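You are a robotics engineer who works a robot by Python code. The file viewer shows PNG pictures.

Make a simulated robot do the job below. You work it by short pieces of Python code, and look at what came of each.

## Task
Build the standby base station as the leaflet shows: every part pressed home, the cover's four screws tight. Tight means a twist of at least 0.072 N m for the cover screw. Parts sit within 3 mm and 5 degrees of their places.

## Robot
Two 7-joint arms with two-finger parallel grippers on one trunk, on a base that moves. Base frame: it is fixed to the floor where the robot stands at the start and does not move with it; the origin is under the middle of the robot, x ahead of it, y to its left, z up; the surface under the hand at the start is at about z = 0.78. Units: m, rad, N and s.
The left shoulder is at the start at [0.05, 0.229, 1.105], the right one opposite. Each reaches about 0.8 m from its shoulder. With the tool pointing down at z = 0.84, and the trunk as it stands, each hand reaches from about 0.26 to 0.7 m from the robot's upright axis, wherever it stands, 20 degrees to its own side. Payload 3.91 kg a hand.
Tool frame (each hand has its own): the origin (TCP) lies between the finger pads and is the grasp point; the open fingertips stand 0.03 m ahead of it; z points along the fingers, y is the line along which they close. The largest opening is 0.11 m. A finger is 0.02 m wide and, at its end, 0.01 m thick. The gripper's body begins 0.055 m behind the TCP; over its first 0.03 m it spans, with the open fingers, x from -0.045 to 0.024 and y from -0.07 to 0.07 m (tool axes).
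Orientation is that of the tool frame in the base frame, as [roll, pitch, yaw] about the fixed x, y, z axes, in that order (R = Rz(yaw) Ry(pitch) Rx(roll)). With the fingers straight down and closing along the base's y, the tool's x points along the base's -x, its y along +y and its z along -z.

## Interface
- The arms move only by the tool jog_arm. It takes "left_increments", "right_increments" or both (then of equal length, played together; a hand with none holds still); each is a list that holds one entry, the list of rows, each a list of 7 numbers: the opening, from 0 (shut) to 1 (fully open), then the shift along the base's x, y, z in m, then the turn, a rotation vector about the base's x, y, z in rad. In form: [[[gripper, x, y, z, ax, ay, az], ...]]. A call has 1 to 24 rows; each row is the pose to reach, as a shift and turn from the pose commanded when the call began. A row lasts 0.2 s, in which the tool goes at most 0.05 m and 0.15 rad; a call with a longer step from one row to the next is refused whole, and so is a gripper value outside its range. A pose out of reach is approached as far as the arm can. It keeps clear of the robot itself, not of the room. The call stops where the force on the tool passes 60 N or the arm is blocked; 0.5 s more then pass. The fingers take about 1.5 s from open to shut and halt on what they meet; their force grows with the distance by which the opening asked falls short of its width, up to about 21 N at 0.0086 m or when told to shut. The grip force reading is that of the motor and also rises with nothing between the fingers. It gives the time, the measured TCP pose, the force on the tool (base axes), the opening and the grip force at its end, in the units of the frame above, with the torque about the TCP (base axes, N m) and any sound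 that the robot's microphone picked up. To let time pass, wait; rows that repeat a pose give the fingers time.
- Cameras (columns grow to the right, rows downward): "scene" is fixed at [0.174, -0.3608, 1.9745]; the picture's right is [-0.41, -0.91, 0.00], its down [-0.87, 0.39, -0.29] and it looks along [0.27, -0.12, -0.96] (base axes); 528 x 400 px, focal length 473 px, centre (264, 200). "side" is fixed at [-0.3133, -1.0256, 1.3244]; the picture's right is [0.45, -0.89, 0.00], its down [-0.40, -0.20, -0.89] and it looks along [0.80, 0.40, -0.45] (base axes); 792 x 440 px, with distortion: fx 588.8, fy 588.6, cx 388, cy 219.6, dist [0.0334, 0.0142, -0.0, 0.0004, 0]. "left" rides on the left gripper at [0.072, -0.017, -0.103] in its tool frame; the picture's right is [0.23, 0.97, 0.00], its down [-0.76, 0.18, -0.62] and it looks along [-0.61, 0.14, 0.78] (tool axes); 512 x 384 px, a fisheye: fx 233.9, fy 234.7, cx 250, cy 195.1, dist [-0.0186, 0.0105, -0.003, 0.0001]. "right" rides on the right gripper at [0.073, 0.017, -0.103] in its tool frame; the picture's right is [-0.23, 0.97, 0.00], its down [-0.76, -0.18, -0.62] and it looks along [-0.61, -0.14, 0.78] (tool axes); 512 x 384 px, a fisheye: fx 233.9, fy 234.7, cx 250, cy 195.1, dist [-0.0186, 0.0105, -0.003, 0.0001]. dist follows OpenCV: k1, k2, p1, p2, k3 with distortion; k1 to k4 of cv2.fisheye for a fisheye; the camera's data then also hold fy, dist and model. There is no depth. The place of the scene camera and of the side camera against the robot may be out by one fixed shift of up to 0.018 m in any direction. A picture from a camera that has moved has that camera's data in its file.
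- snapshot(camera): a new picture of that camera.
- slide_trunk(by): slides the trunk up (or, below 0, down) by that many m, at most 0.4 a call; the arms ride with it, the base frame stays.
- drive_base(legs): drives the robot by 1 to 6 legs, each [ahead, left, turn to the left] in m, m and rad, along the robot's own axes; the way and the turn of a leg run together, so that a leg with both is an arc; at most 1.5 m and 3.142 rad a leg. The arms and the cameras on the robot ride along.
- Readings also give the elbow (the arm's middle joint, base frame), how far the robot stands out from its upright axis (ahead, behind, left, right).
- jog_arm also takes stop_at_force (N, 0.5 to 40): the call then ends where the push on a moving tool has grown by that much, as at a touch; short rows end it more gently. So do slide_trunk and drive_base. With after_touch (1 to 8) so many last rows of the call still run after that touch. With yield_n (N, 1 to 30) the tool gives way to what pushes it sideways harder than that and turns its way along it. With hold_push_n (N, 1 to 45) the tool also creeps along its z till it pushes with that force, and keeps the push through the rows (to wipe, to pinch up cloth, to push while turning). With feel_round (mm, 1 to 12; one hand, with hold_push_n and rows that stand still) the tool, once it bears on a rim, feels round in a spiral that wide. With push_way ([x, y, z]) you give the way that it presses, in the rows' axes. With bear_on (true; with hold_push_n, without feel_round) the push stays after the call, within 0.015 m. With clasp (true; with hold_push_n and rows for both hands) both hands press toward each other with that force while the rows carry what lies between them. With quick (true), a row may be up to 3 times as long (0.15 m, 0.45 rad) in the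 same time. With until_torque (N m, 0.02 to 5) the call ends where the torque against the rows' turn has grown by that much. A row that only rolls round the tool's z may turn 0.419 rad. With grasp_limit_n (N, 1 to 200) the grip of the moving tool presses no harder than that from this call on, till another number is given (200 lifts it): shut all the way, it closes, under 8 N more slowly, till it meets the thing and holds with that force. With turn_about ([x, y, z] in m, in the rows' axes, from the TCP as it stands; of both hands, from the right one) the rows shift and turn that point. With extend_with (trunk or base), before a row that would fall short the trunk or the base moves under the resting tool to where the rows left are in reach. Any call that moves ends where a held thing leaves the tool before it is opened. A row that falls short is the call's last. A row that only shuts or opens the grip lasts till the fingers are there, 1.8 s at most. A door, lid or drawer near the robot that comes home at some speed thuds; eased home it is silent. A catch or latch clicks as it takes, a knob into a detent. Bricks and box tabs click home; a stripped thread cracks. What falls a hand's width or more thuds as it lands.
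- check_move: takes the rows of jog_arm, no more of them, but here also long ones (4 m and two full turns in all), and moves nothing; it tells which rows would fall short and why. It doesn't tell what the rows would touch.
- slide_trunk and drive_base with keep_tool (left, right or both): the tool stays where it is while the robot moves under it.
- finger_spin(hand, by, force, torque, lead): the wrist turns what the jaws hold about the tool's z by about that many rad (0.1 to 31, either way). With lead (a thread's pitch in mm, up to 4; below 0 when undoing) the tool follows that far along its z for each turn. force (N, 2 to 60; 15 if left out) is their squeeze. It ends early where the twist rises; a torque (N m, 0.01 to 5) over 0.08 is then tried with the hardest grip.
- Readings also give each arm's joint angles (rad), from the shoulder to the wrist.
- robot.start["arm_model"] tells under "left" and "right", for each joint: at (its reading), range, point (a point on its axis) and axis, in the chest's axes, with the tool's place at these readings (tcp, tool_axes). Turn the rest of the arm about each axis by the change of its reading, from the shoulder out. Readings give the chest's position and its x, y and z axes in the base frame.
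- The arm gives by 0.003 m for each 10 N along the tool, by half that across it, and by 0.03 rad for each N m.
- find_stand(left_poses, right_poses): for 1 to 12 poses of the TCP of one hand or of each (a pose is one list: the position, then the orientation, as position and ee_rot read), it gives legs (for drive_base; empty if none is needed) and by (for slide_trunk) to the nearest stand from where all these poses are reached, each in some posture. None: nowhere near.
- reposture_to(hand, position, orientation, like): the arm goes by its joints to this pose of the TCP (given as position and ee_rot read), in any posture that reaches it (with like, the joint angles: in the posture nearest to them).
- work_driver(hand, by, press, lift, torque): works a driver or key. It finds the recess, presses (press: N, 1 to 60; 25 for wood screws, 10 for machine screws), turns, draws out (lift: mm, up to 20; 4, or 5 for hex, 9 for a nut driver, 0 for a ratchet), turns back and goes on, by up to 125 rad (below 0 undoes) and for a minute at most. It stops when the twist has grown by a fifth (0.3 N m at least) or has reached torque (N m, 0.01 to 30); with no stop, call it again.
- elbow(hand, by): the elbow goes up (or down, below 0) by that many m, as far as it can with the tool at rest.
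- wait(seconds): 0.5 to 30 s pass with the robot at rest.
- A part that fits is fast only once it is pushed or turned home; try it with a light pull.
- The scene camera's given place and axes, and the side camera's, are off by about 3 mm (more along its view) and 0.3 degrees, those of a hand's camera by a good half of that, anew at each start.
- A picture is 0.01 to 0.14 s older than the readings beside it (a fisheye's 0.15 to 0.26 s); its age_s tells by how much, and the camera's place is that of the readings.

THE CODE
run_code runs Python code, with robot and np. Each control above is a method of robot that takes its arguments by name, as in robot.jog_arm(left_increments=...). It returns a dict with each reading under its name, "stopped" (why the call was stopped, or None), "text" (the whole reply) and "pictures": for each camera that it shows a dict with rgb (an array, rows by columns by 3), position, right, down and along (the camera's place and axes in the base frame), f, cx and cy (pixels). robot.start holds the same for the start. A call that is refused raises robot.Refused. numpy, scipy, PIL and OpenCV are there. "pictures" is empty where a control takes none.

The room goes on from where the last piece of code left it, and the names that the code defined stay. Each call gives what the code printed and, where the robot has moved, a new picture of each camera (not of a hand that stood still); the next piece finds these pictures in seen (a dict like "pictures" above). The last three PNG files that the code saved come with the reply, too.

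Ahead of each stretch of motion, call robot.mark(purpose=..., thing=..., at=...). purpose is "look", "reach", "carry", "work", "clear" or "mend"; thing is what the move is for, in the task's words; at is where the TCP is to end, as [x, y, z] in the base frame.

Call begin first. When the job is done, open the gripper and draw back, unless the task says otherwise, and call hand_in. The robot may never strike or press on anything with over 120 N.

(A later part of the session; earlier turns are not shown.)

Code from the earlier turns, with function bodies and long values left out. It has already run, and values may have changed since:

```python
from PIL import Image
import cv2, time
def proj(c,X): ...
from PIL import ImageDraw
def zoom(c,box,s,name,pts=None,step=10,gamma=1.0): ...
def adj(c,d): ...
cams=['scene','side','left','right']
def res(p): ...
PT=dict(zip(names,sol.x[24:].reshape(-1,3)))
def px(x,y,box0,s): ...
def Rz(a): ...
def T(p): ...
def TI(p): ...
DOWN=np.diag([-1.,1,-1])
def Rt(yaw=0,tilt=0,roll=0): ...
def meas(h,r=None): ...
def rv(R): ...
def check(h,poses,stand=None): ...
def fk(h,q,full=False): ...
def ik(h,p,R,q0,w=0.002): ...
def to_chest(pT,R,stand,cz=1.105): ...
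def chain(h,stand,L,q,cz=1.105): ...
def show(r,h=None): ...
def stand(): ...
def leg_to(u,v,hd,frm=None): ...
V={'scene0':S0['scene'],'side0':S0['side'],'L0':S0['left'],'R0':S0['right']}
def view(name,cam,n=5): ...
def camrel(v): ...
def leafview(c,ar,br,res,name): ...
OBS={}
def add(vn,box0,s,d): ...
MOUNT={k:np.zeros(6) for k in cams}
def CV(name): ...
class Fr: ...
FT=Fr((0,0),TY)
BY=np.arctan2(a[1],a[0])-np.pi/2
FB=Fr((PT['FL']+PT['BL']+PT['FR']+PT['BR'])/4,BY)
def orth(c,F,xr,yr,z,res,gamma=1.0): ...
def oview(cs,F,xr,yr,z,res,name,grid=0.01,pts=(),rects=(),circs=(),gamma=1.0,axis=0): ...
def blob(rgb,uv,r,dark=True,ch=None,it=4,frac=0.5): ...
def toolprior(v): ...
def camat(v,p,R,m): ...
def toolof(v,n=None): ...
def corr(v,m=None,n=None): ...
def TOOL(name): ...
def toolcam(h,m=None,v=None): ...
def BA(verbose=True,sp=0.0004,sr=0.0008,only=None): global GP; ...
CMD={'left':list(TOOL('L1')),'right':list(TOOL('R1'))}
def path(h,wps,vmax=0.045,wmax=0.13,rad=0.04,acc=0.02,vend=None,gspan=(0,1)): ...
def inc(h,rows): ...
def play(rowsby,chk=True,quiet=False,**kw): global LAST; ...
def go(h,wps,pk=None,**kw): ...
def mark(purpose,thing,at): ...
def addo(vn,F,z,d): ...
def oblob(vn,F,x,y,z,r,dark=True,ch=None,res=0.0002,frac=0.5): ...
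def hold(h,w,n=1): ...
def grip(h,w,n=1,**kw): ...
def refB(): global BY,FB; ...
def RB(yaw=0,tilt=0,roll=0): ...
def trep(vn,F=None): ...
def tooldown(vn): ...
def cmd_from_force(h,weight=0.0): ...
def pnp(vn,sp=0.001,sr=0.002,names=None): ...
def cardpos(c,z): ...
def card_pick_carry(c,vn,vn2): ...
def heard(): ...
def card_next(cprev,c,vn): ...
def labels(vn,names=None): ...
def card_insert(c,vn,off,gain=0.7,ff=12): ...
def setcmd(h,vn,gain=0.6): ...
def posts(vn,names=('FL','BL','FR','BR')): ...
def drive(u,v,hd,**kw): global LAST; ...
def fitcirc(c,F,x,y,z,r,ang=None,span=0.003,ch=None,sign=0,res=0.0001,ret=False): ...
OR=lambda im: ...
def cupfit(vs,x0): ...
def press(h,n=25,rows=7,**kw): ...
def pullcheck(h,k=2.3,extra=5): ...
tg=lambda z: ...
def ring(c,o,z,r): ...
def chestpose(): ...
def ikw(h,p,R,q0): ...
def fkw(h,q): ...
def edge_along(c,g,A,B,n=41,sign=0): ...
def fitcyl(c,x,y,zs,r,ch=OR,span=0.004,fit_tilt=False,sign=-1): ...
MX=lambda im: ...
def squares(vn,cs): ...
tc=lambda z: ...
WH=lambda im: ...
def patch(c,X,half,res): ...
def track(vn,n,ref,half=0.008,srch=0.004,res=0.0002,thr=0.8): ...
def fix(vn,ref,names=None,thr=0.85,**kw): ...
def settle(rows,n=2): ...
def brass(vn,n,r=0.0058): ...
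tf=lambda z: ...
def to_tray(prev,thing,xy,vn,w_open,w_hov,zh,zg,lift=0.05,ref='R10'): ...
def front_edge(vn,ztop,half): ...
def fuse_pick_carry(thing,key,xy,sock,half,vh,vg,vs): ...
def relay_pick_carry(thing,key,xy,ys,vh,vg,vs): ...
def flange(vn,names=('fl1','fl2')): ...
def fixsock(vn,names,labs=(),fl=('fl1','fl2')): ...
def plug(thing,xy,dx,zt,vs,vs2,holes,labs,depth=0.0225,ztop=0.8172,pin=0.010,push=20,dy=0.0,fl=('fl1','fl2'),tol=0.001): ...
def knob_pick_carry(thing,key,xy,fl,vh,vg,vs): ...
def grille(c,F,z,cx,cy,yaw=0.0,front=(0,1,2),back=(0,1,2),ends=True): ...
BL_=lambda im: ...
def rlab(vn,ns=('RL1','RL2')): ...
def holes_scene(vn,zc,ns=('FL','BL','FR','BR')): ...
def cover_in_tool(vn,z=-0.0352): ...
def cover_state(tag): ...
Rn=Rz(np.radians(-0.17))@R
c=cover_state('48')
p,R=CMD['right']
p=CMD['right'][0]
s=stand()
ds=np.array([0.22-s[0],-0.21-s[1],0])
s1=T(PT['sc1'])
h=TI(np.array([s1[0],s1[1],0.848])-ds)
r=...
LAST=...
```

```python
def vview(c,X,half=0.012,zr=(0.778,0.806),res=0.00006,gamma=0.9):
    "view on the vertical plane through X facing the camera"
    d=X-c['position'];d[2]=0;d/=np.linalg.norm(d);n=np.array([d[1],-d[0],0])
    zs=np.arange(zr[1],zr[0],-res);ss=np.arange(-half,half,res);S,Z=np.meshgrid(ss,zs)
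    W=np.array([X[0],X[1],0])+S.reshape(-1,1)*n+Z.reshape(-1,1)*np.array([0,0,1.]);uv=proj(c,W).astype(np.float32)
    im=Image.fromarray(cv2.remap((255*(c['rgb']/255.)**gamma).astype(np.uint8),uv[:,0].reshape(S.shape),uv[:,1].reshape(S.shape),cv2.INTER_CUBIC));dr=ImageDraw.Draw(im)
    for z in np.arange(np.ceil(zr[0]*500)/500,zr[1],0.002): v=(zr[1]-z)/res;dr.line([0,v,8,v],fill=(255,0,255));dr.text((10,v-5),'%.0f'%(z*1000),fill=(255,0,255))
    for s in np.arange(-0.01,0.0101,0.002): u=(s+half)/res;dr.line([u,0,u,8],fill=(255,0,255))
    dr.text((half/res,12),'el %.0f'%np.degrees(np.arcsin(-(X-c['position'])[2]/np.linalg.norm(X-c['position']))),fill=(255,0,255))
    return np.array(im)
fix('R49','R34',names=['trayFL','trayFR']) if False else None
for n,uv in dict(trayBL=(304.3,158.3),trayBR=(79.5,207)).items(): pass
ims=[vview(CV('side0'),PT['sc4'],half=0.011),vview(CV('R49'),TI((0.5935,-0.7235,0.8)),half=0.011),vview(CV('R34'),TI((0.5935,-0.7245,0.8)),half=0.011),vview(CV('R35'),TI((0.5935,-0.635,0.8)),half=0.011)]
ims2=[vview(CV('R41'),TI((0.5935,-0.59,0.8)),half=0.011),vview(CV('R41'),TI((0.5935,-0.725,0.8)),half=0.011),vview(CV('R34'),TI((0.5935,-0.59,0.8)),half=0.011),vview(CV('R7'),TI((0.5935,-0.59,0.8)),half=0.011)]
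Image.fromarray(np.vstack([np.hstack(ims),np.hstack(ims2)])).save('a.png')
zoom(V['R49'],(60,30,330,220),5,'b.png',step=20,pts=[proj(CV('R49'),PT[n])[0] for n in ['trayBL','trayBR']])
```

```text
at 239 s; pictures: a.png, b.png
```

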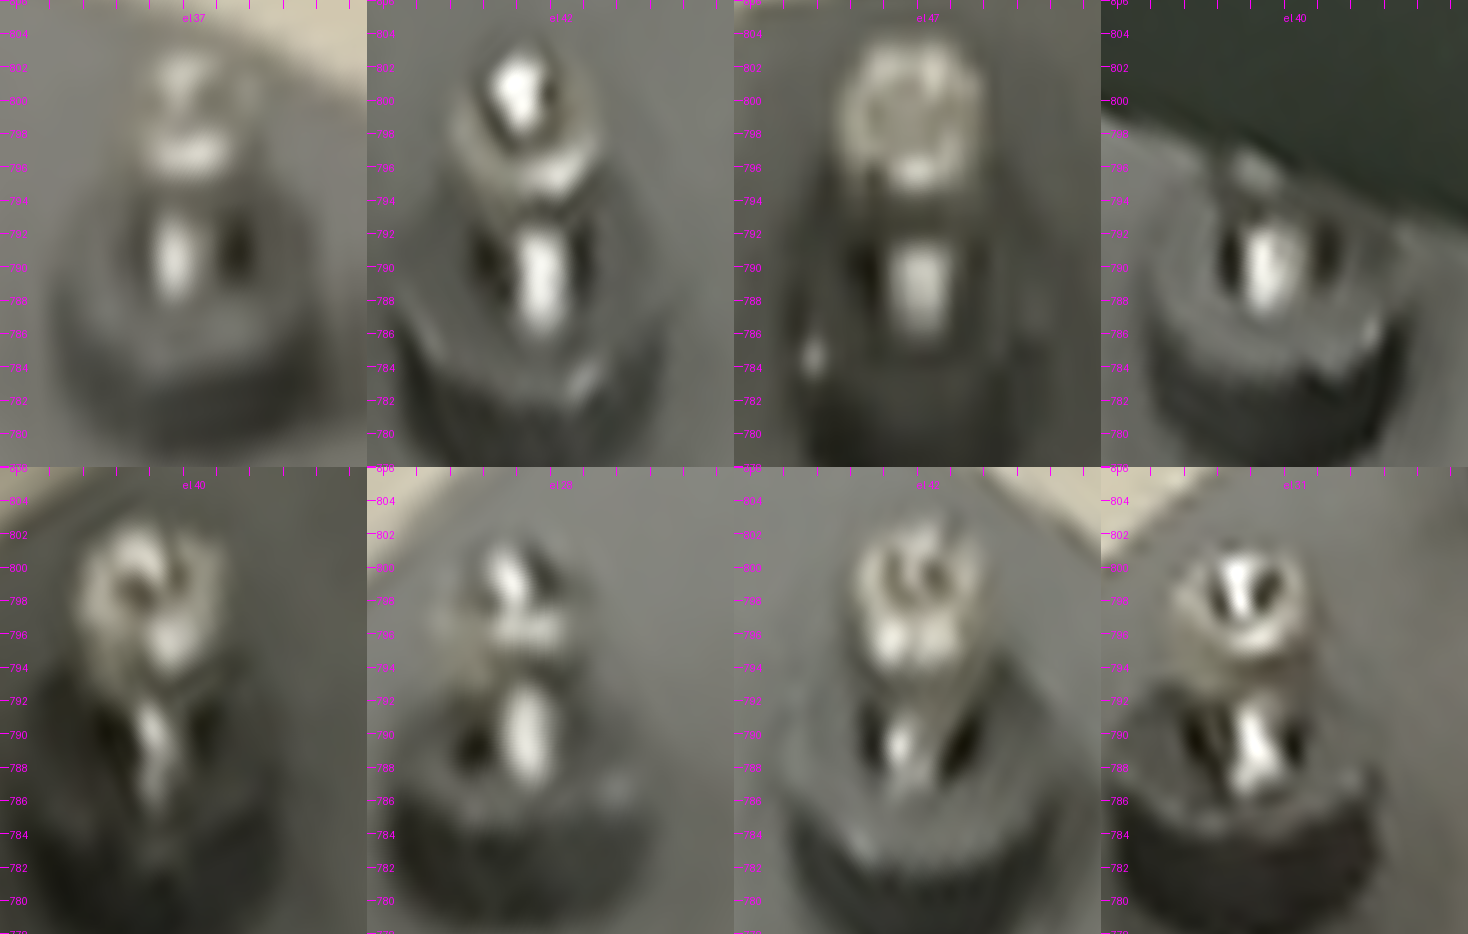

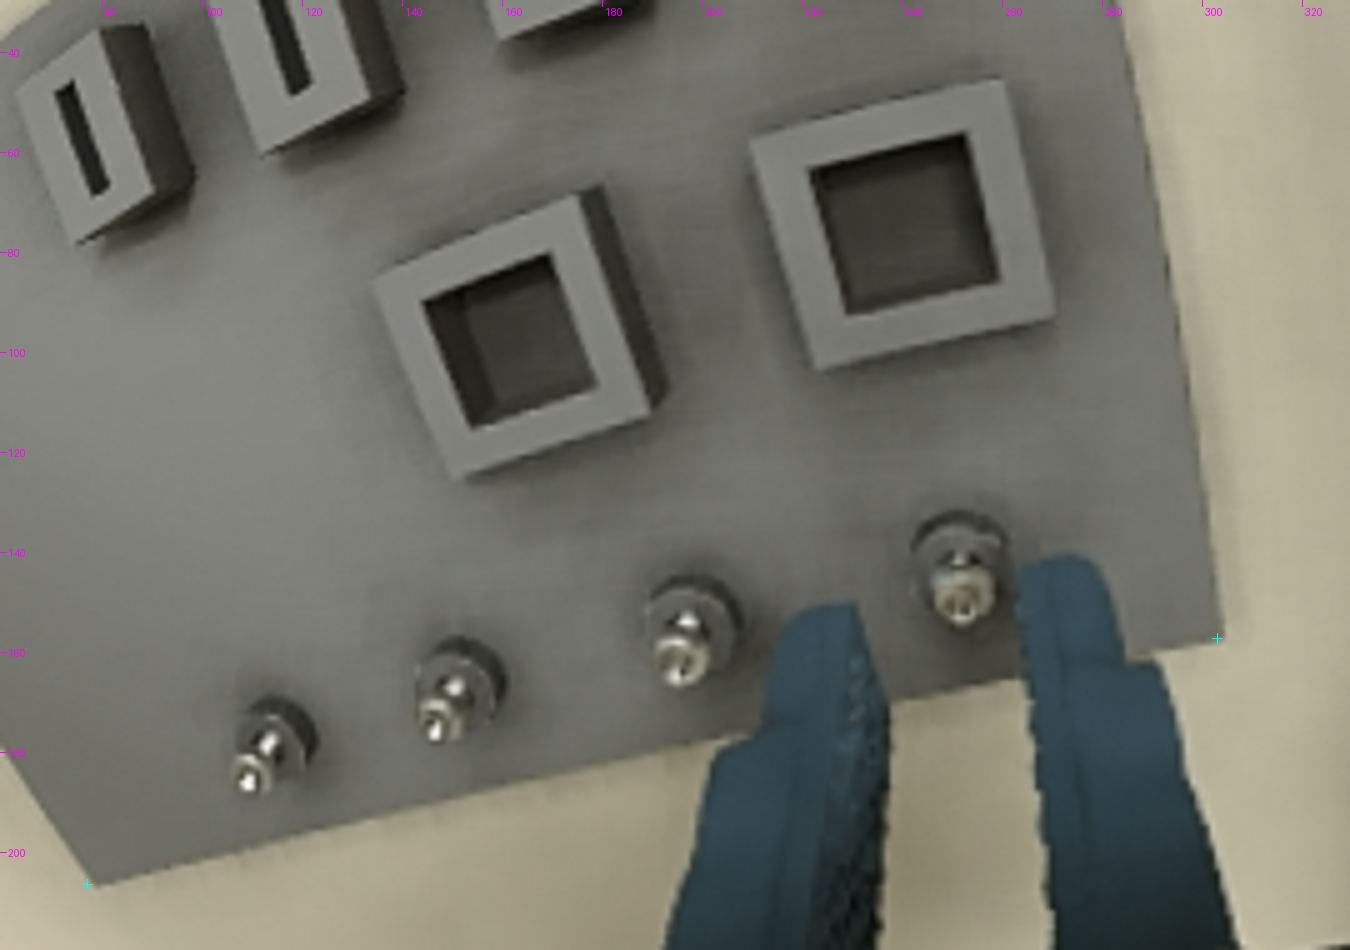

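```python
def fitrect(vn,F,x,y,z,hx,hy,span=0.0025,sign=1):
    c=CV(vn);g=c['rgb'].astype(np.float32).mean(2)
    for it in range(3):
        E=[]
        for ax,s in ((0,1),(0,-1),(1,1),(1,-1)):
            t=np.linspace(-0.6,0.6,7);h=(hx,hy)[ax];o=(hy,hx)[ax]
            def W(d):
                a=np.full(7,s*d);b=t*o;Pp=np.stack([x+(a if ax==0 else b),y+(b if ax==0 else a),np.full(7,z)],1);return F.o+Pp@F.R.T
            lo=max(h-span,0.0001);uv=proj(c,W(h+span))
            if uv.min()<2 or uv[:,0].max()>509 or np.hypot(uv[:,0]-250,uv[:,1]-195).max()>280: return None
            f,st=edge_along(c,g,W(lo),W(h+span),sign=sign);d=lo+f*(h+span-lo)
            if d.std()>0.0006 and it==2: return None
            E.append(np.median(d))
        x+=(E[0]-E[1])/2;y+=(E[2]-E[3])/2;hx=(E[0]+E[1])/2;hy=(E[2]+E[3])/2
    return x,y,hx,hy
HOLD={'HQ1':(0.539,-0.5847,0.010,0.010),'HQ2':(0.539,-0.6427,0.010,0.010),'HS1':(0.480,-0.580,0.0098,0.0022),'HS2':(0.480,-0.620,0.012,0.0022),'HS3':(0.480,-0.660,0.012,0.0022),'HS4':(0.480,-0.700,0.0098,0.0022)}
for n,(x,y,hx,hy) in HOLD.items(): PT[n]=TI((x,y,0.796))
def holders(vn,ns=None):
    out={}
    for n in ns or HOLD:
        q=T(PT[n]);f=fitrect(vn,FT,q[0],q[1],q[2],*HOLD[n][2:])
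        if f and abs(f[2]-HOLD[n][2])<0.0015 and abs(f[3]-HOLD[n][3])<0.0008 and np.hypot(f[0]-q[0],f[1]-q[1])<0.004: addo(vn,FT,q[2],{n:f[:2]});out[n]=np.round(np.array(f[2:])*1000,1).tolist()
    return out
for k in ['R26','R27']: print(k,holders(k,['HS1','HS2','HS3','HS4']))
for k in ['R30','R31']: print(k,holders(k,['HS1','HS2','HS3','HS4','HQ1']))
for k in ['R32','R33','R34','R35','R36','R37','R38','R39','R40','R41','R49']: print(k,holders(k))
add('R49',(60,30),5,dict(trayBL=(1225,640),trayBR=(97,886)))
PT['K1']=FB.w((-0.120,-0.1082,0.827));PT['K2']=FB.w((-0.120,-0.1523,0.827))
def caps(vn,ns=('K1','K2')):
    for n in ns:
        q=FB.l(PT[n]);f=fitcirc(vn,FB,q[0],q[1],q[2],0.0072,span=0.003,sign=-1)
        if f[3]<0.0003 and abs(f[2]-0.0072)<0.0005: addo(vn,FB,q[2],{n:f[:2]})
        else: print('odd cap',vn,n,np.round(f,4))
caps('R40',['K1']);caps('R41',['K1']);caps('R49',['K2']);caps('scene4');caps('scene49')
drop=[k for k in V if k.startswith('L') and k not in('L0','L1','L4','L5','L7','L12','L20')]
SAVE={n:dict(o) for n,o in OBS.items()}
for n in OBS:
    for k in drop: OBS[n].pop(k,None)
t=time.time();BA(sp=0.0012,sr=0.0012,verbose=False);print(time.time()-t);refB()
for k in cams: print(k,np.round(MOUNT[k]*1000,2))
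for n in list(HOLD)+['trayBL','trayBR','trayFL','trayFR']: print(n,np.round(T(PT[n]),4))
for n in ['K1','K2','FR','BR','FL','BL']: print(n,np.round(FB.l(PT[n]),4))
trep('R49',FT);pnp('R49')
```

```text
R26 {'HS1': [9.8, 1.9], 'HS2': [12.3, 2.2], 'HS3': [12.2, 2.0], 'HS4': [9.6, 2.2]}
R27 {'HS1': [9.8, 2.1], 'HS2': [12.3, 2.2], 'HS3': [12.3, 2.0], 'HS4': [9.8, 2.1]}
R30 {'HS1': [9.9, 2.0], 'HS2': [12.2, 2.2], 'HS3': [12.3, 2.2], 'HS4': [9.8, 2.1], 'HQ1': [10.6, 10.6]}
R31 {'HS1': [9.8, 1.9], 'HS2': [12.3, 2.1], 'HS3': [12.3, 2.1], 'HS4': [9.7, 2.2], 'HQ1': [10.7, 10.5]}
R32 {'HQ1': [10.6, 10.3], 'HQ2': [10.4, 10.2], 'HS1': [9.5, 2.0], 'HS2': [12.3, 1.8], 'HS3': [12.1, 2.0], 'HS4': [9.5, 2.0]}
R33 {'HQ1': [10.8, 10.5], 'HQ2': [10.5, 10.3], 'HS1': [9.7, 2.0], 'HS2': [12.3, 2.1], 'HS3': [12.0, 2.0], 'HS4': [9.8, 2.1]}
R34 {'HQ1': [10.6, 10.5], 'HQ2': [10.5, 10.7], 'HS1': [9.8, 2.2], 'HS2': [12.3, 2.2], 'HS3': [12.3, 2.0], 'HS4': [9.7, 2.1]}
R35 {'HQ1': [10.6, 10.6], 'HQ2': [10.6, 10.7], 'HS1': [9.7, 2.0], 'HS2': [12.3, 2.2], 'HS3': [12.3, 2.1], 'HS4': [9.8, 2.3]}
R36 {'HQ1': [10.6, 10.4], 'HQ2': [10.6, 10.4], 'HS1': [9.7, 1.9], 'HS2': [12.1, 2.1], 'HS3': [12.2, 1.8], 'HS4': [9.6, 1.9]}
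R37 {'HQ1': [10.6, 10.4], 'HQ2': [10.6, 10.3], 'HS1': [9.8, 1.9], 'HS2': [12.2, 2.0], 'HS3': [12.2, 1.7], 'HS4': [9.7, 1.9]}
R38 {'HQ1': [10.6, 10.6], 'HQ2': [10.8, 10.8], 'HS1': [10.0, 2.1], 'HS2': [12.3, 2.2], 'HS3': [12.3, 2.2], 'HS4': [9.8, 2.2]}
R39 {'HQ1': [10.7, 10.7], 'HS1': [10.0, 2.1], 'HS2': [12.4, 2.2], 'HS3': [12.5, 2.1], 'HS4': [9.9, 2.2]}
R40 {'HQ1': [10.7, 10.5], 'HQ2': [10.6, 10.5], 'HS1': [9.8, 2.0], 'HS2': [12.3, 2.1], 'HS3': [12.3, 1.9], 'HS4': [9.6, 2.0]}
R41 {'HQ1': [10.6, 10.6], 'HQ2': [10.6, 10.4], 'HS1': [9.7, 2.0], 'HS2': [12.2, 2.2], 'HS3': [12.1, 1.9], 'HS4': [9.6, 2.0]}
R49 {'HQ1': [10.6, 10.5], 'HQ2': [10.6, 10.5], 'HS3': [12.3, 2.0], 'HS4': [9.8, 2.2]}
odd cap scene4 K1 [-0.1202 -0.1072  0.0062  0.0004]
odd cap scene4 K2 [-0.1177 -0.1522  0.0069  0.0009]
35.738396406173706
B 3.8473135702219556 [ 0.64198 -0.3066   0.     ]
scene [ 1.37  8.44  9.38 -1.8  -0.51  5.36]
side [-1.93 11.79  2.24 -1.28  1.05 -1.63]
left [-0.6   0.87  0.21 -1.21  2.12 -1.27]
right [ 2.04  0.83 -1.47  0.32 -0.95 -0.34]
HQ1 [ 0.5397 -0.5839  0.7967]
HQ2 [ 0.5396 -0.6418  0.7967]
HS1 [ 0.4798 -0.5789  0.7968]
HS2 [ 0.4798 -0.6189  0.7969]
HS3 [ 0.4798 -0.6587  0.7968]
HS4 [ 0.4797 -0.6987  0.7969]
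trayBL [ 0.6191 -0.5492  0.7837]
trayBR [ 0.6184 -0.8082  0.7837]
trayFL [ 0.4508 -0.5489  0.7822]
trayFR [ 0.4498 -0.8079  0.7828]
K1 [-0.1202 -0.1081  0.8297]
K2 [-0.1197 -0.1518  0.8285]
FR [-0.0516 -0.1674  0.8991]
BR [ 0.0518 -0.1675  0.8994]
FL [-0.0518  0.1674  0.8997]
BL [0.0516 0.1676 0.8997]
R49 tool [ 0.5916 -0.5902  0.8483] [0.1  0.51 0.08]
R49 pnp 7 pts rms px 0.09 shift T [-0.3 -0.4  0.8] [-0.8 -0.5 -1.2]
at 239 s; pictures: none, as the robot has not moved
```

```python
def multi(vs,x,y,z,half=0.009,res=0.00008,r=0.0044):
    out=[]
    for k in vs:
        im=Image.fromarray(orth(CV(k),FT,(x-half,x+half),(y-half,y+half),z,res));d=ImageDraw.Draw(im);c=half/res
        d.ellipse([c-r/res,c-r/res,c+r/res,c+r/res],outline=(0,255,255));d.line([c-3,c,c+3,c],fill=(0,255,255));d.line([c,c-3,c,c+3],fill=(0,255,255));d.text((2,2),k,fill=(255,0,255));out.append(np.array(im))
    return np.hstack(out)
Image.fromarray(np.vstack([multi(['R26','R34','R36','R41','R49','R7'],0.5935,-0.589,0.8005),multi(['R30','R34','R36','R41','R49','R38'],0.5935,-0.634,0.8005),multi(['R26','R30','R36','R41','R49','R38'],0.5935,-0.679,0.8005),multi(['R26','R34','R36','R41','R49','R30'],0.5935,-0.724,0.8005)])).save('a.png')
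```

```text
at 239 s; pictures: a.png
```

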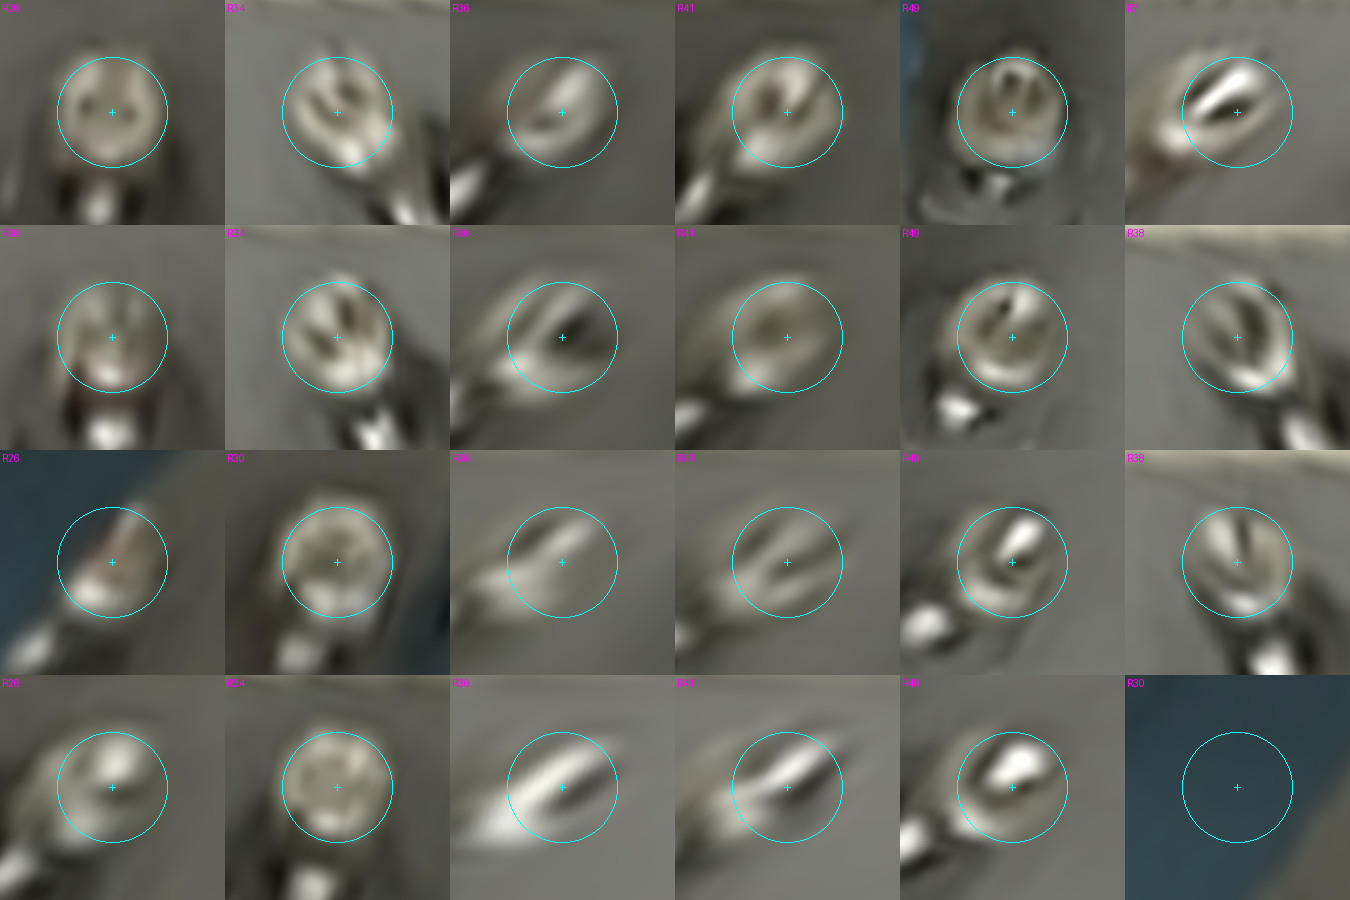

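```python
SC=[(0.5938,-0.5887),(0.5938,-0.6338),(0.5938,-0.6789),(0.5938,-0.7238)];ZH=0.8005
def fixtray(vn):
    for it in range(2):
        holders(vn);pnp(vn,sp=0.002)
    trep(vn,FT)
setcmd('right','R49',0.8)
pg=TI((*SC[0],0.8265));mark('reach','the first screw',pg)
r=play({'right':settle(path('right',[(pg,Rt(),0.016)],vmax=0.012))})
view('R50','right',4);fixtray('R50')
p,R=TOOL('R50');print('head in tool',np.round(DOWN@R.T@(TI((*SC[0],ZH))-p)*1000,1))
zoom(V['R50'],(205,115,295,195),10,'a.png',gamma=0.8)
```

```text
read-cmd right [0.1 2.1 0.1] [-0.6 -1.   1.3]
t 240.1 stopped: None
  right T [ 0.5939 -0.5866  0.8266] roll,-tilt,yaw [-0.03 -0.06  0.08] F [-0.2 -0.2 -1.1] tq [-0.04, 0.0, 0.01] w 0.0158 g 0.0 q [ 1.23  1.37 -1.49  1.98  1.4  -1.36  0.62]
   | right joints allow a turn about the tool's z of: [2.269, -3.491]
R50 pnp 4 pts rms px 0.03 shift T [-0.5 -0.8 -0.5] [-0.  -0.   0.2]
R50 pnp 4 pts rms px 0.02 shift T [-0.5 -0.7 -0.5] [-0.  -0.   0.3]
R50 tool [ 0.594  -0.5876  0.8262] [ 0.01 -0.03  0.08]
head in tool [ -0.2  -1.1 -25.7]
at 240 s; pictures: scene, right, side, a.png
```

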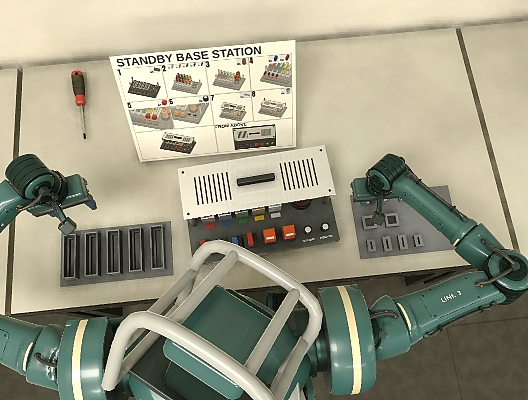

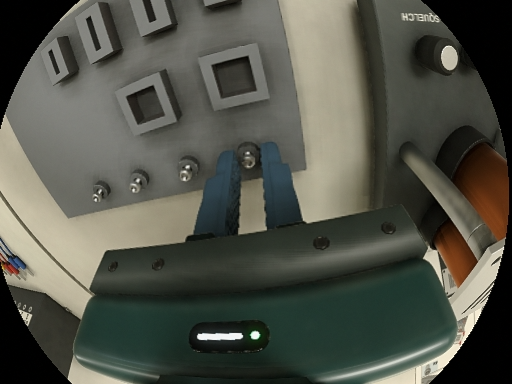

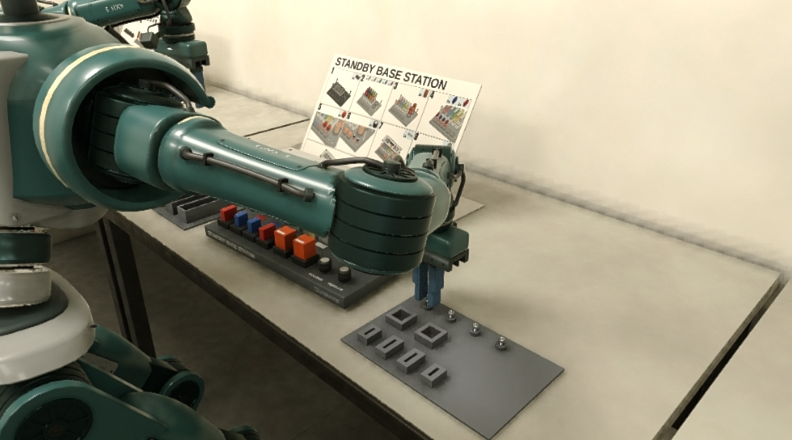

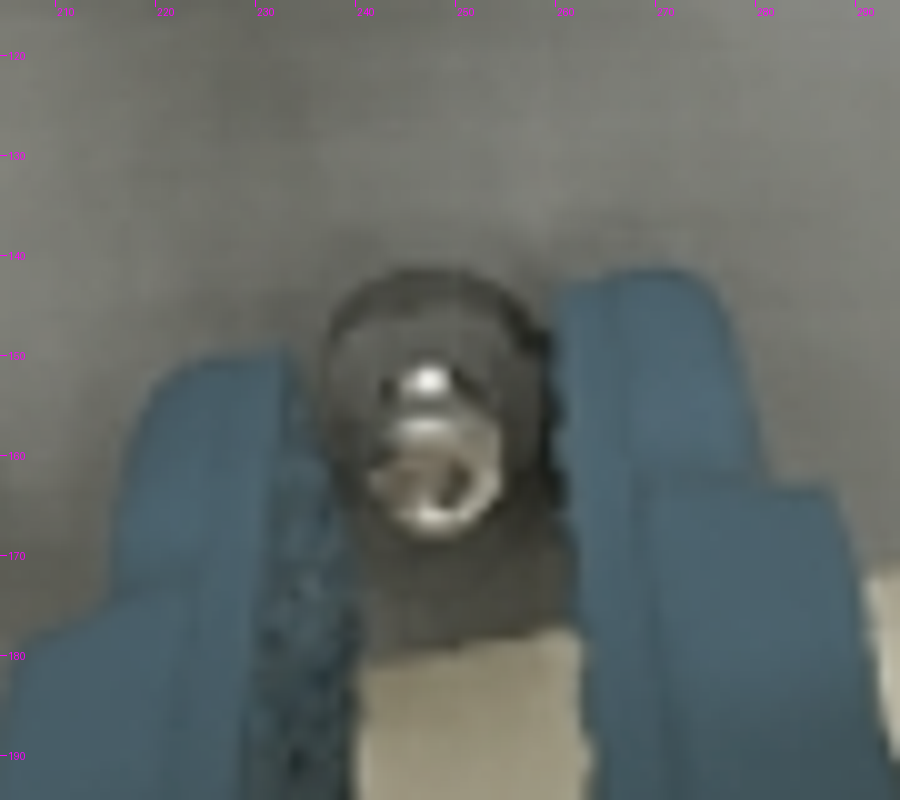

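```python
r=grip('right',0.0)
assert 0.006<r['right_gripper_width']<0.011
view('R51','right',4)
HOLE={n:FB.l(PT[n])[:2] for n in ['FL','BL','FR','BR']};ZC=0.9035
ph=FB.w((*HOLE['FR'],0.9535));mark('carry','the first screw',FB.w((*HOLE['FR'],0.942)))
p=CMD['right'][0]
r=play({'right':settle(path('right',[(p+[0,0,0.145],Rt(),0),(ph+[0,0,0.02],RB(),0),(ph,RB(),0)],rad=[0.025,0.01]))})
view('R52','right',5);view('side13','side',4)
a=zoom(V['R51'],(215,125,285,185),10,'a.png',gamma=0.8);b=zoom(V['R52'],(215,125,285,185),10,'a.png',gamma=0.8)
Image.fromarray(np.hstack([np.array(a),np.array(b)])).save('a.png')
u,v=proj(CV('side13'),FB.w((*HOLE['FR'],0.915)))[0];zoom(V['side13'],(int(u)-25,int(v)-25,int(u)+25,int(v)+25),14,'b.png',gamma=0.8)
```

```text
read-cmd right [-0.4  1.6  0.5] [-0.6 -1.   1.3]
t 240.6 stopped: None
  right T [ 0.5934 -0.5871  0.827 ] roll,-tilt,yaw [-0.03 -0.06  0.08] F [ 0.5 -0.6  0.4] tq [0.01, -0.02, 0.03] w 0.0082 g 21.4 q [ 1.23  1.37 -1.49  1.98  1.4  -1.36  0.61]
   | right joints allow a turn about the tool's z of: [2.269, -3.491]
  read-cmd right [-1.   0.3 -0.1] [ 0.7 -2.  -0.8]
t 242.9 stopped: None
  right T [ 0.6007 -0.4769  0.9534] roll,-tilt,yaw [ 0.03 -0.11  3.8 ] F [ 0.5 -0.3  0.2] tq [0.0, 0.02, 0.02] w 0.0081 g 21.2 q [ 1.44  1.11 -1.31  2.11  1.6  -1.73  0.92]
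   | right joints allow a turn about the tool's z of: [2.094, -3.84]
at 243 s; pictures: scene, right, side, a.png, b.png
```

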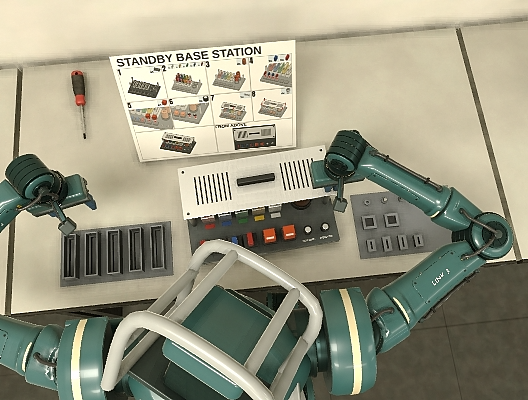

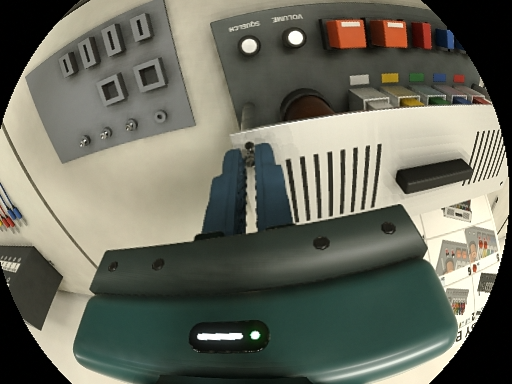

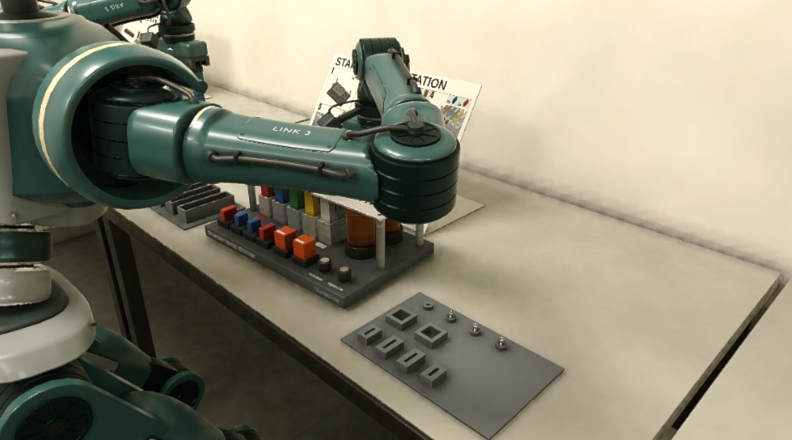

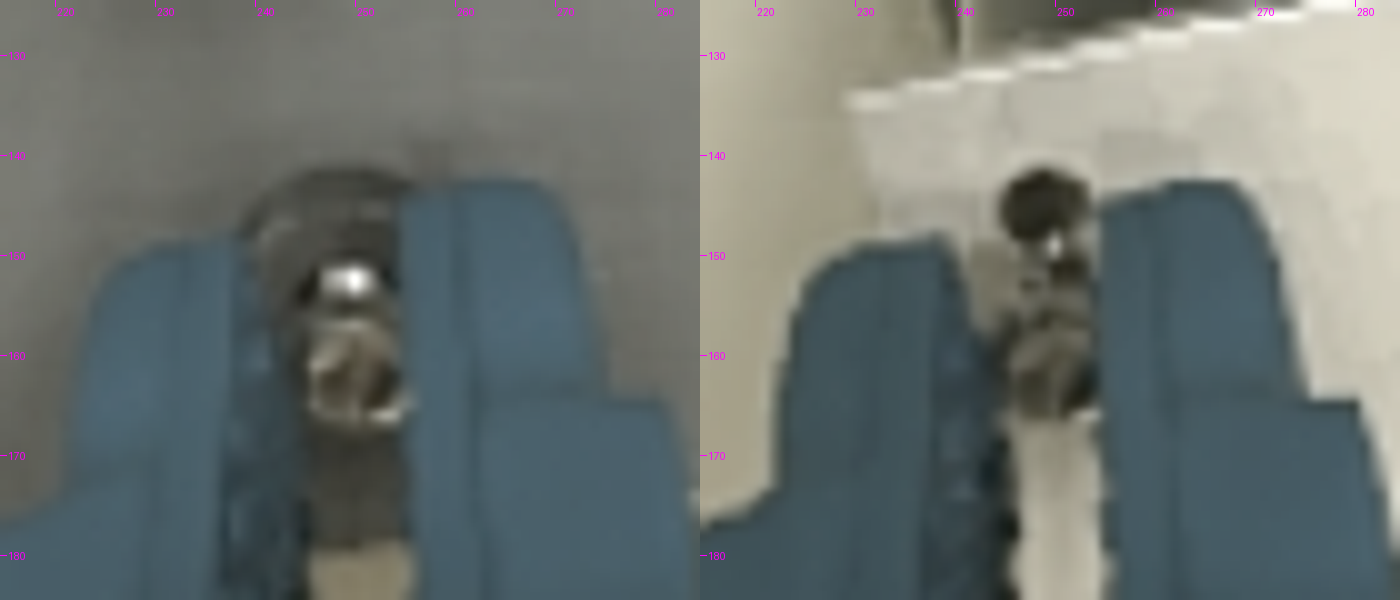

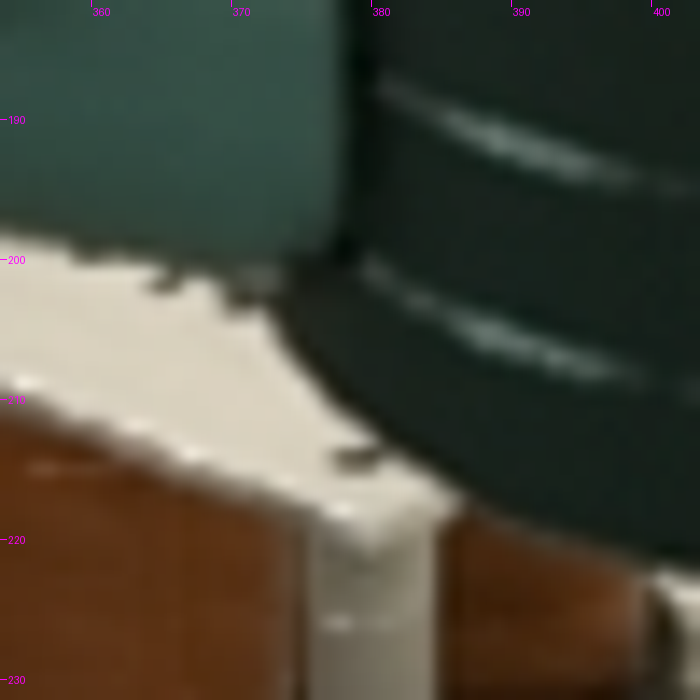

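```python
def fixtop(vn,labs=('Lwhite','Lyellow','Lgreen'),ks=('K1','K2'),rl=('RL1','RL2'),hs=None):
    for it in range(2):
        if labs: labels(vn,labs)
        caps(vn,ks);rlab(vn,rl)
        if hs: holders(vn,hs)
        pnp(vn,sp=0.002)
    trep(vn)
fixtop('R52',hs=['HQ1','HQ2','HS1','HS2'])
for n in OBS:
    if 'R52' in OBS[n]: print(n,np.round(proj(CV('R52'),PT[n])[0]-OBS[n]['R52'],1),end=' ')
g,e=grille('R52',Fr(FB.o,BY+np.pi/2),ZC,0,0,0,front=(0,1,2,3,4),back=());print('\ngrille (x=B.y,y=-B.x)',g,e)
h=fitcirc('R52',FB,*HOLE['FR'],ZC,0.003,span=0.0018,sign=1,ang=range(70,291,10));print('hole',np.round(h,5),HOLE['FR'])
p,R=TOOL('R52');tip=FB.l(p+R@np.array([0.0002,0,0.043]));print('tip',tip)
oview(['R52'],FB,(-0.07,-0.03),(-0.185,-0.15),ZC,0.00005,'a.png',circs=[(*HOLE['FR'],0.002),h[:3]],grid=0.005)
```

```text
R52 pnp 11 pts rms px 0.13 shift T [-0.6  0.3 -0.9] [ 1.4 -0.4 -1.6]
R52 pnp 11 pts rms px 0.13 shift T [-0.6  0.4 -0.9] [ 1.3 -0.4 -1.7]
R52 tool [-0.0524 -0.1671  0.953 ] [ 0.12 -0.09 -0.08]
Lgreen [0.1 0.1] Lyellow [-0.   0.1] Lwhite [-0.   0.1] RL1 [-0.1  0.1] RL2 [0.1 0.1] HS1 [0.1 0.1] HS2 [-0. -0.] HQ1 [0.1 0. ] HQ2 [ 0. -0.] K1 [-0.1 -0.5] K2 [-0.1 -0. ] 
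grille (x=B.y,y=-B.x) [ 0.00088 -0.00054 -0.00347  1.00149] 0.00010853806201009675
hole [-0.05221 -0.16737  0.00335  0.00009] [-0.05165 -0.16744]
tip [-0.05255 -0.16702  0.90998]
at 243 s; pictures: a.png
```

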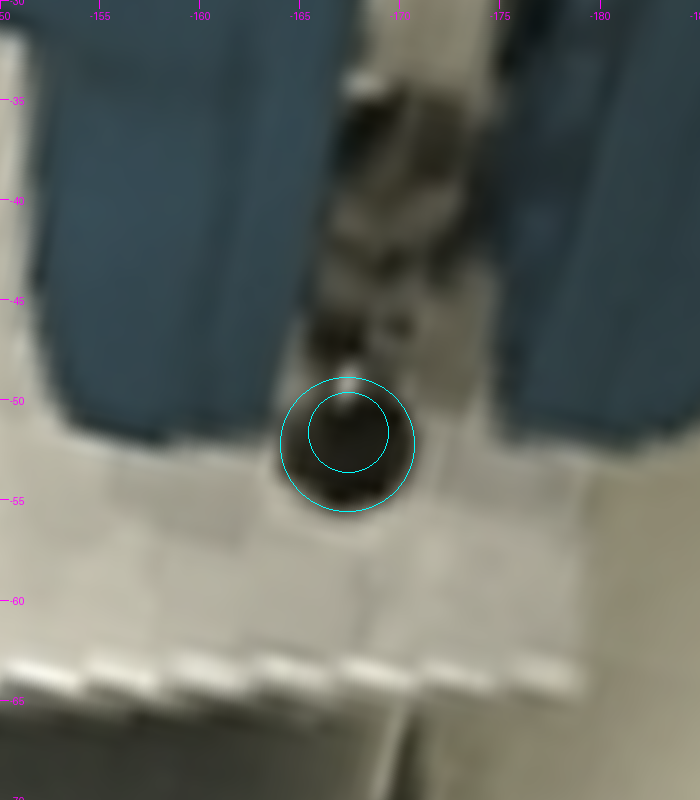

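```python
p,R=CMD['right'];d=FB.R@np.array([0.0006,-0.0003,0])
r=go('right',[(p+d+[0,0,-0.003],R,0),(p+d+[0,0,-0.018],R,0)],pk=dict(vmax=0.002,rad=0.001),stop_at_force=3)
LAST=robot.wait(seconds=0.5);show(LAST,'right')
view('R53','right',4);fixtop('R53',hs=['HQ1','HQ2','HS1','HS2'])
zoom(V['R53'],(215,125,285,185),10,'a.png',gamma=0.8)
```

```text
t 244.7 stopped: stopped in row 7 (right hand): the force on the tool changed by as much as was asked; the commanded pose now lies on the row's line, as far along as the tool got
  right T [ 0.6033 -0.4763  0.9466] roll,-tilt,yaw [ 0.03 -0.11  3.8 ] F [0.1 0.4 0.8] tq [0.02, -0.04, 0.02] w 0.0081 g 21.3 q [ 1.43  1.11 -1.31  2.1   1.58 -1.71  0.91]
   | right joints allow a turn about the tool's z of: [2.094, -3.84]
   | stopped in row 7 (right hand): the force on the tool changed by as much as was asked; the commanded pose now lies on the row's line, as far along as the tool got
t 245.2 stopped: None
  right T [ 0.6014 -0.4767  0.9467] roll,-tilt,yaw [ 0.03 -0.11  3.8 ] F [-0.1  0.6  0.5] tq [-0.04, 0.02, -0.01] w 0.0081 g 20.7 q [ 1.43  1.12 -1.31  2.1   1.58 -1.71  0.91]
R53 pnp 11 pts rms px 0.13 shift T [ 0.4  0.4 -0. ] [ 1.1 -0.5 -0.1]
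R53 pnp 11 pts rms px 0.13 shift T [ 0.4  0.4 -0. ] [ 1.1 -0.5 -0.1]
R53 tool [-0.0505 -0.1677  0.9462] [ 0.13 -0.05 -0.04]
at 245 s; pictures: scene, right, side, a.png
```

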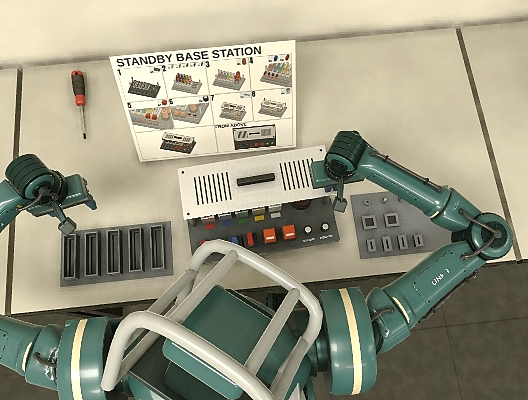

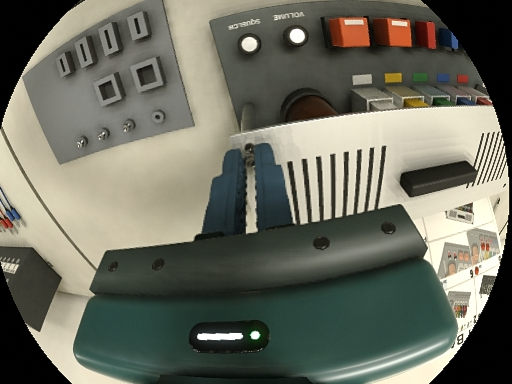

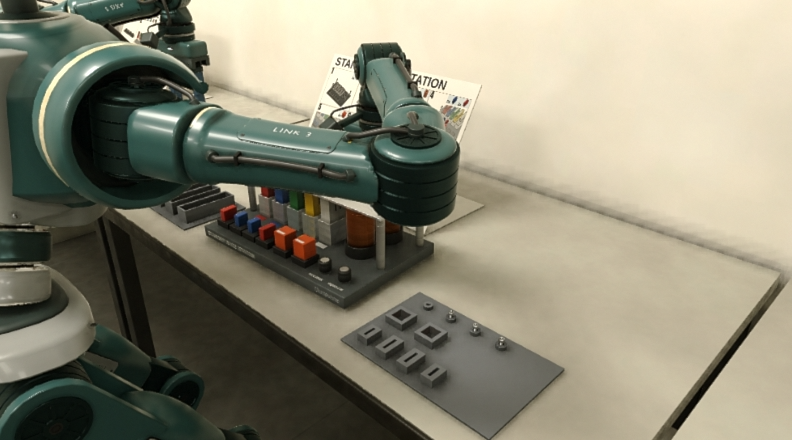

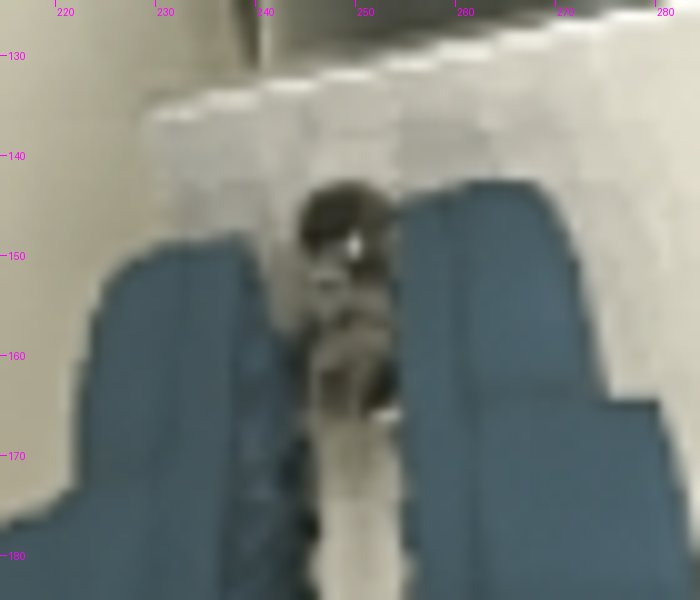

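```python
view('R54','right',6);show(LAST,'right')
fixtop('R54',hs=['HQ1','HQ2','HS1','HS2'])
c=CV('R54')
print(fitcirc('R54',FB,-0.052,-0.1674,ZC,0.0033,sign=1,span=0.0015))
Image.fromarray(V['R54']['rgb']).resize((1024,768),Image.BICUBIC).save('a.png')
p,R=TOOL('R54')
uv=proj(c,np.array([p+R@[0,0,0.043],p+R@[0,0,0.0257],FB.w([-0.0522,-0.1674,ZC])]));print(uv)
u,v=uv[0].astype(int)
zoom(c,(u-40,v-40,u+40,v+40),11,'b.png',pts=uv)
print(robot.start['text'][:3000])
```

```text
t 245.2 stopped: None
  right T [ 0.6014 -0.4767  0.9467] roll,-tilt,yaw [ 0.03 -0.11  3.8 ] F [-0.1  0.6  0.5] tq [-0.04, 0.02, -0.01] w 0.0081 g 20.7 q [ 1.43  1.12 -1.31  2.1   1.58 -1.71  0.91]
R54 pnp 11 pts rms px 0.13 shift T [ 0.4  0.4 -0. ] [ 1.1 -0.5 -0.1]
R54 pnp 11 pts rms px 0.13 shift T [ 0.4  0.4 -0. ] [ 1.1 -0.5 -0.1]
R54 tool [-0.0505 -0.1677  0.9462] [ 0.13 -0.05 -0.04]
(np.float64(-0.05231106585373637), np.float64(-0.16729119598830883), np.float64(0.003528082889924233), 9.832671519798626e-05)
[[249.42164 149.2989 ]
 [249.36289 161.68033]
 [249.17318 147.34606]]
time: 0.0
left_position: [0.4144, -0.0478, 1.0564]
left_ee_rot: [-3.141, 0.001, -3.141]
left_force: [-0.4, 1.1, 0.2]
left_ft_torque: [-0.03, 0.0, -0.01]
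left_gripper_width: 0.1101
left_grasp_force: 0.0
left_joint angles: [1.81, 0.093, -1.41, 1.473, -1.347, 1.772, -1.719]
left_elbow: [0.3508, 0.2393, 1.1816]
right_position: [0.3704, -0.4418, 1.0616]
right_ee_rot: [3.141, 0.0, 3.14]
right_force: [-0.3, 0.0, 0.0]
right_ft_torque: [0.02, 0.02, -0.01]
right_gripper_width: 0.1102
right_grasp_force: 0.0
right_joint angles: [-0.08, 1.965, 0.244, 1.796, 1.99, -1.627, 0.302]
right_elbow: [0.078, -0.5129, 1.2257]
trunk travel left (down, up): [-0.325, 0.178]
robot x, y, heading: [0.0011, 0.0013, 0.001]
stands out: [0.458, 0.295, 0.296, 0.581]
chest position: [-0.0009, -0.0003, 1.1043]
chest axes: [[1.0, 0.0, 0.0], [0.0, 1.0, 0.0], [0.0, 0.0, 1.0]]
at 245 s; pictures: a.png, b.png
```

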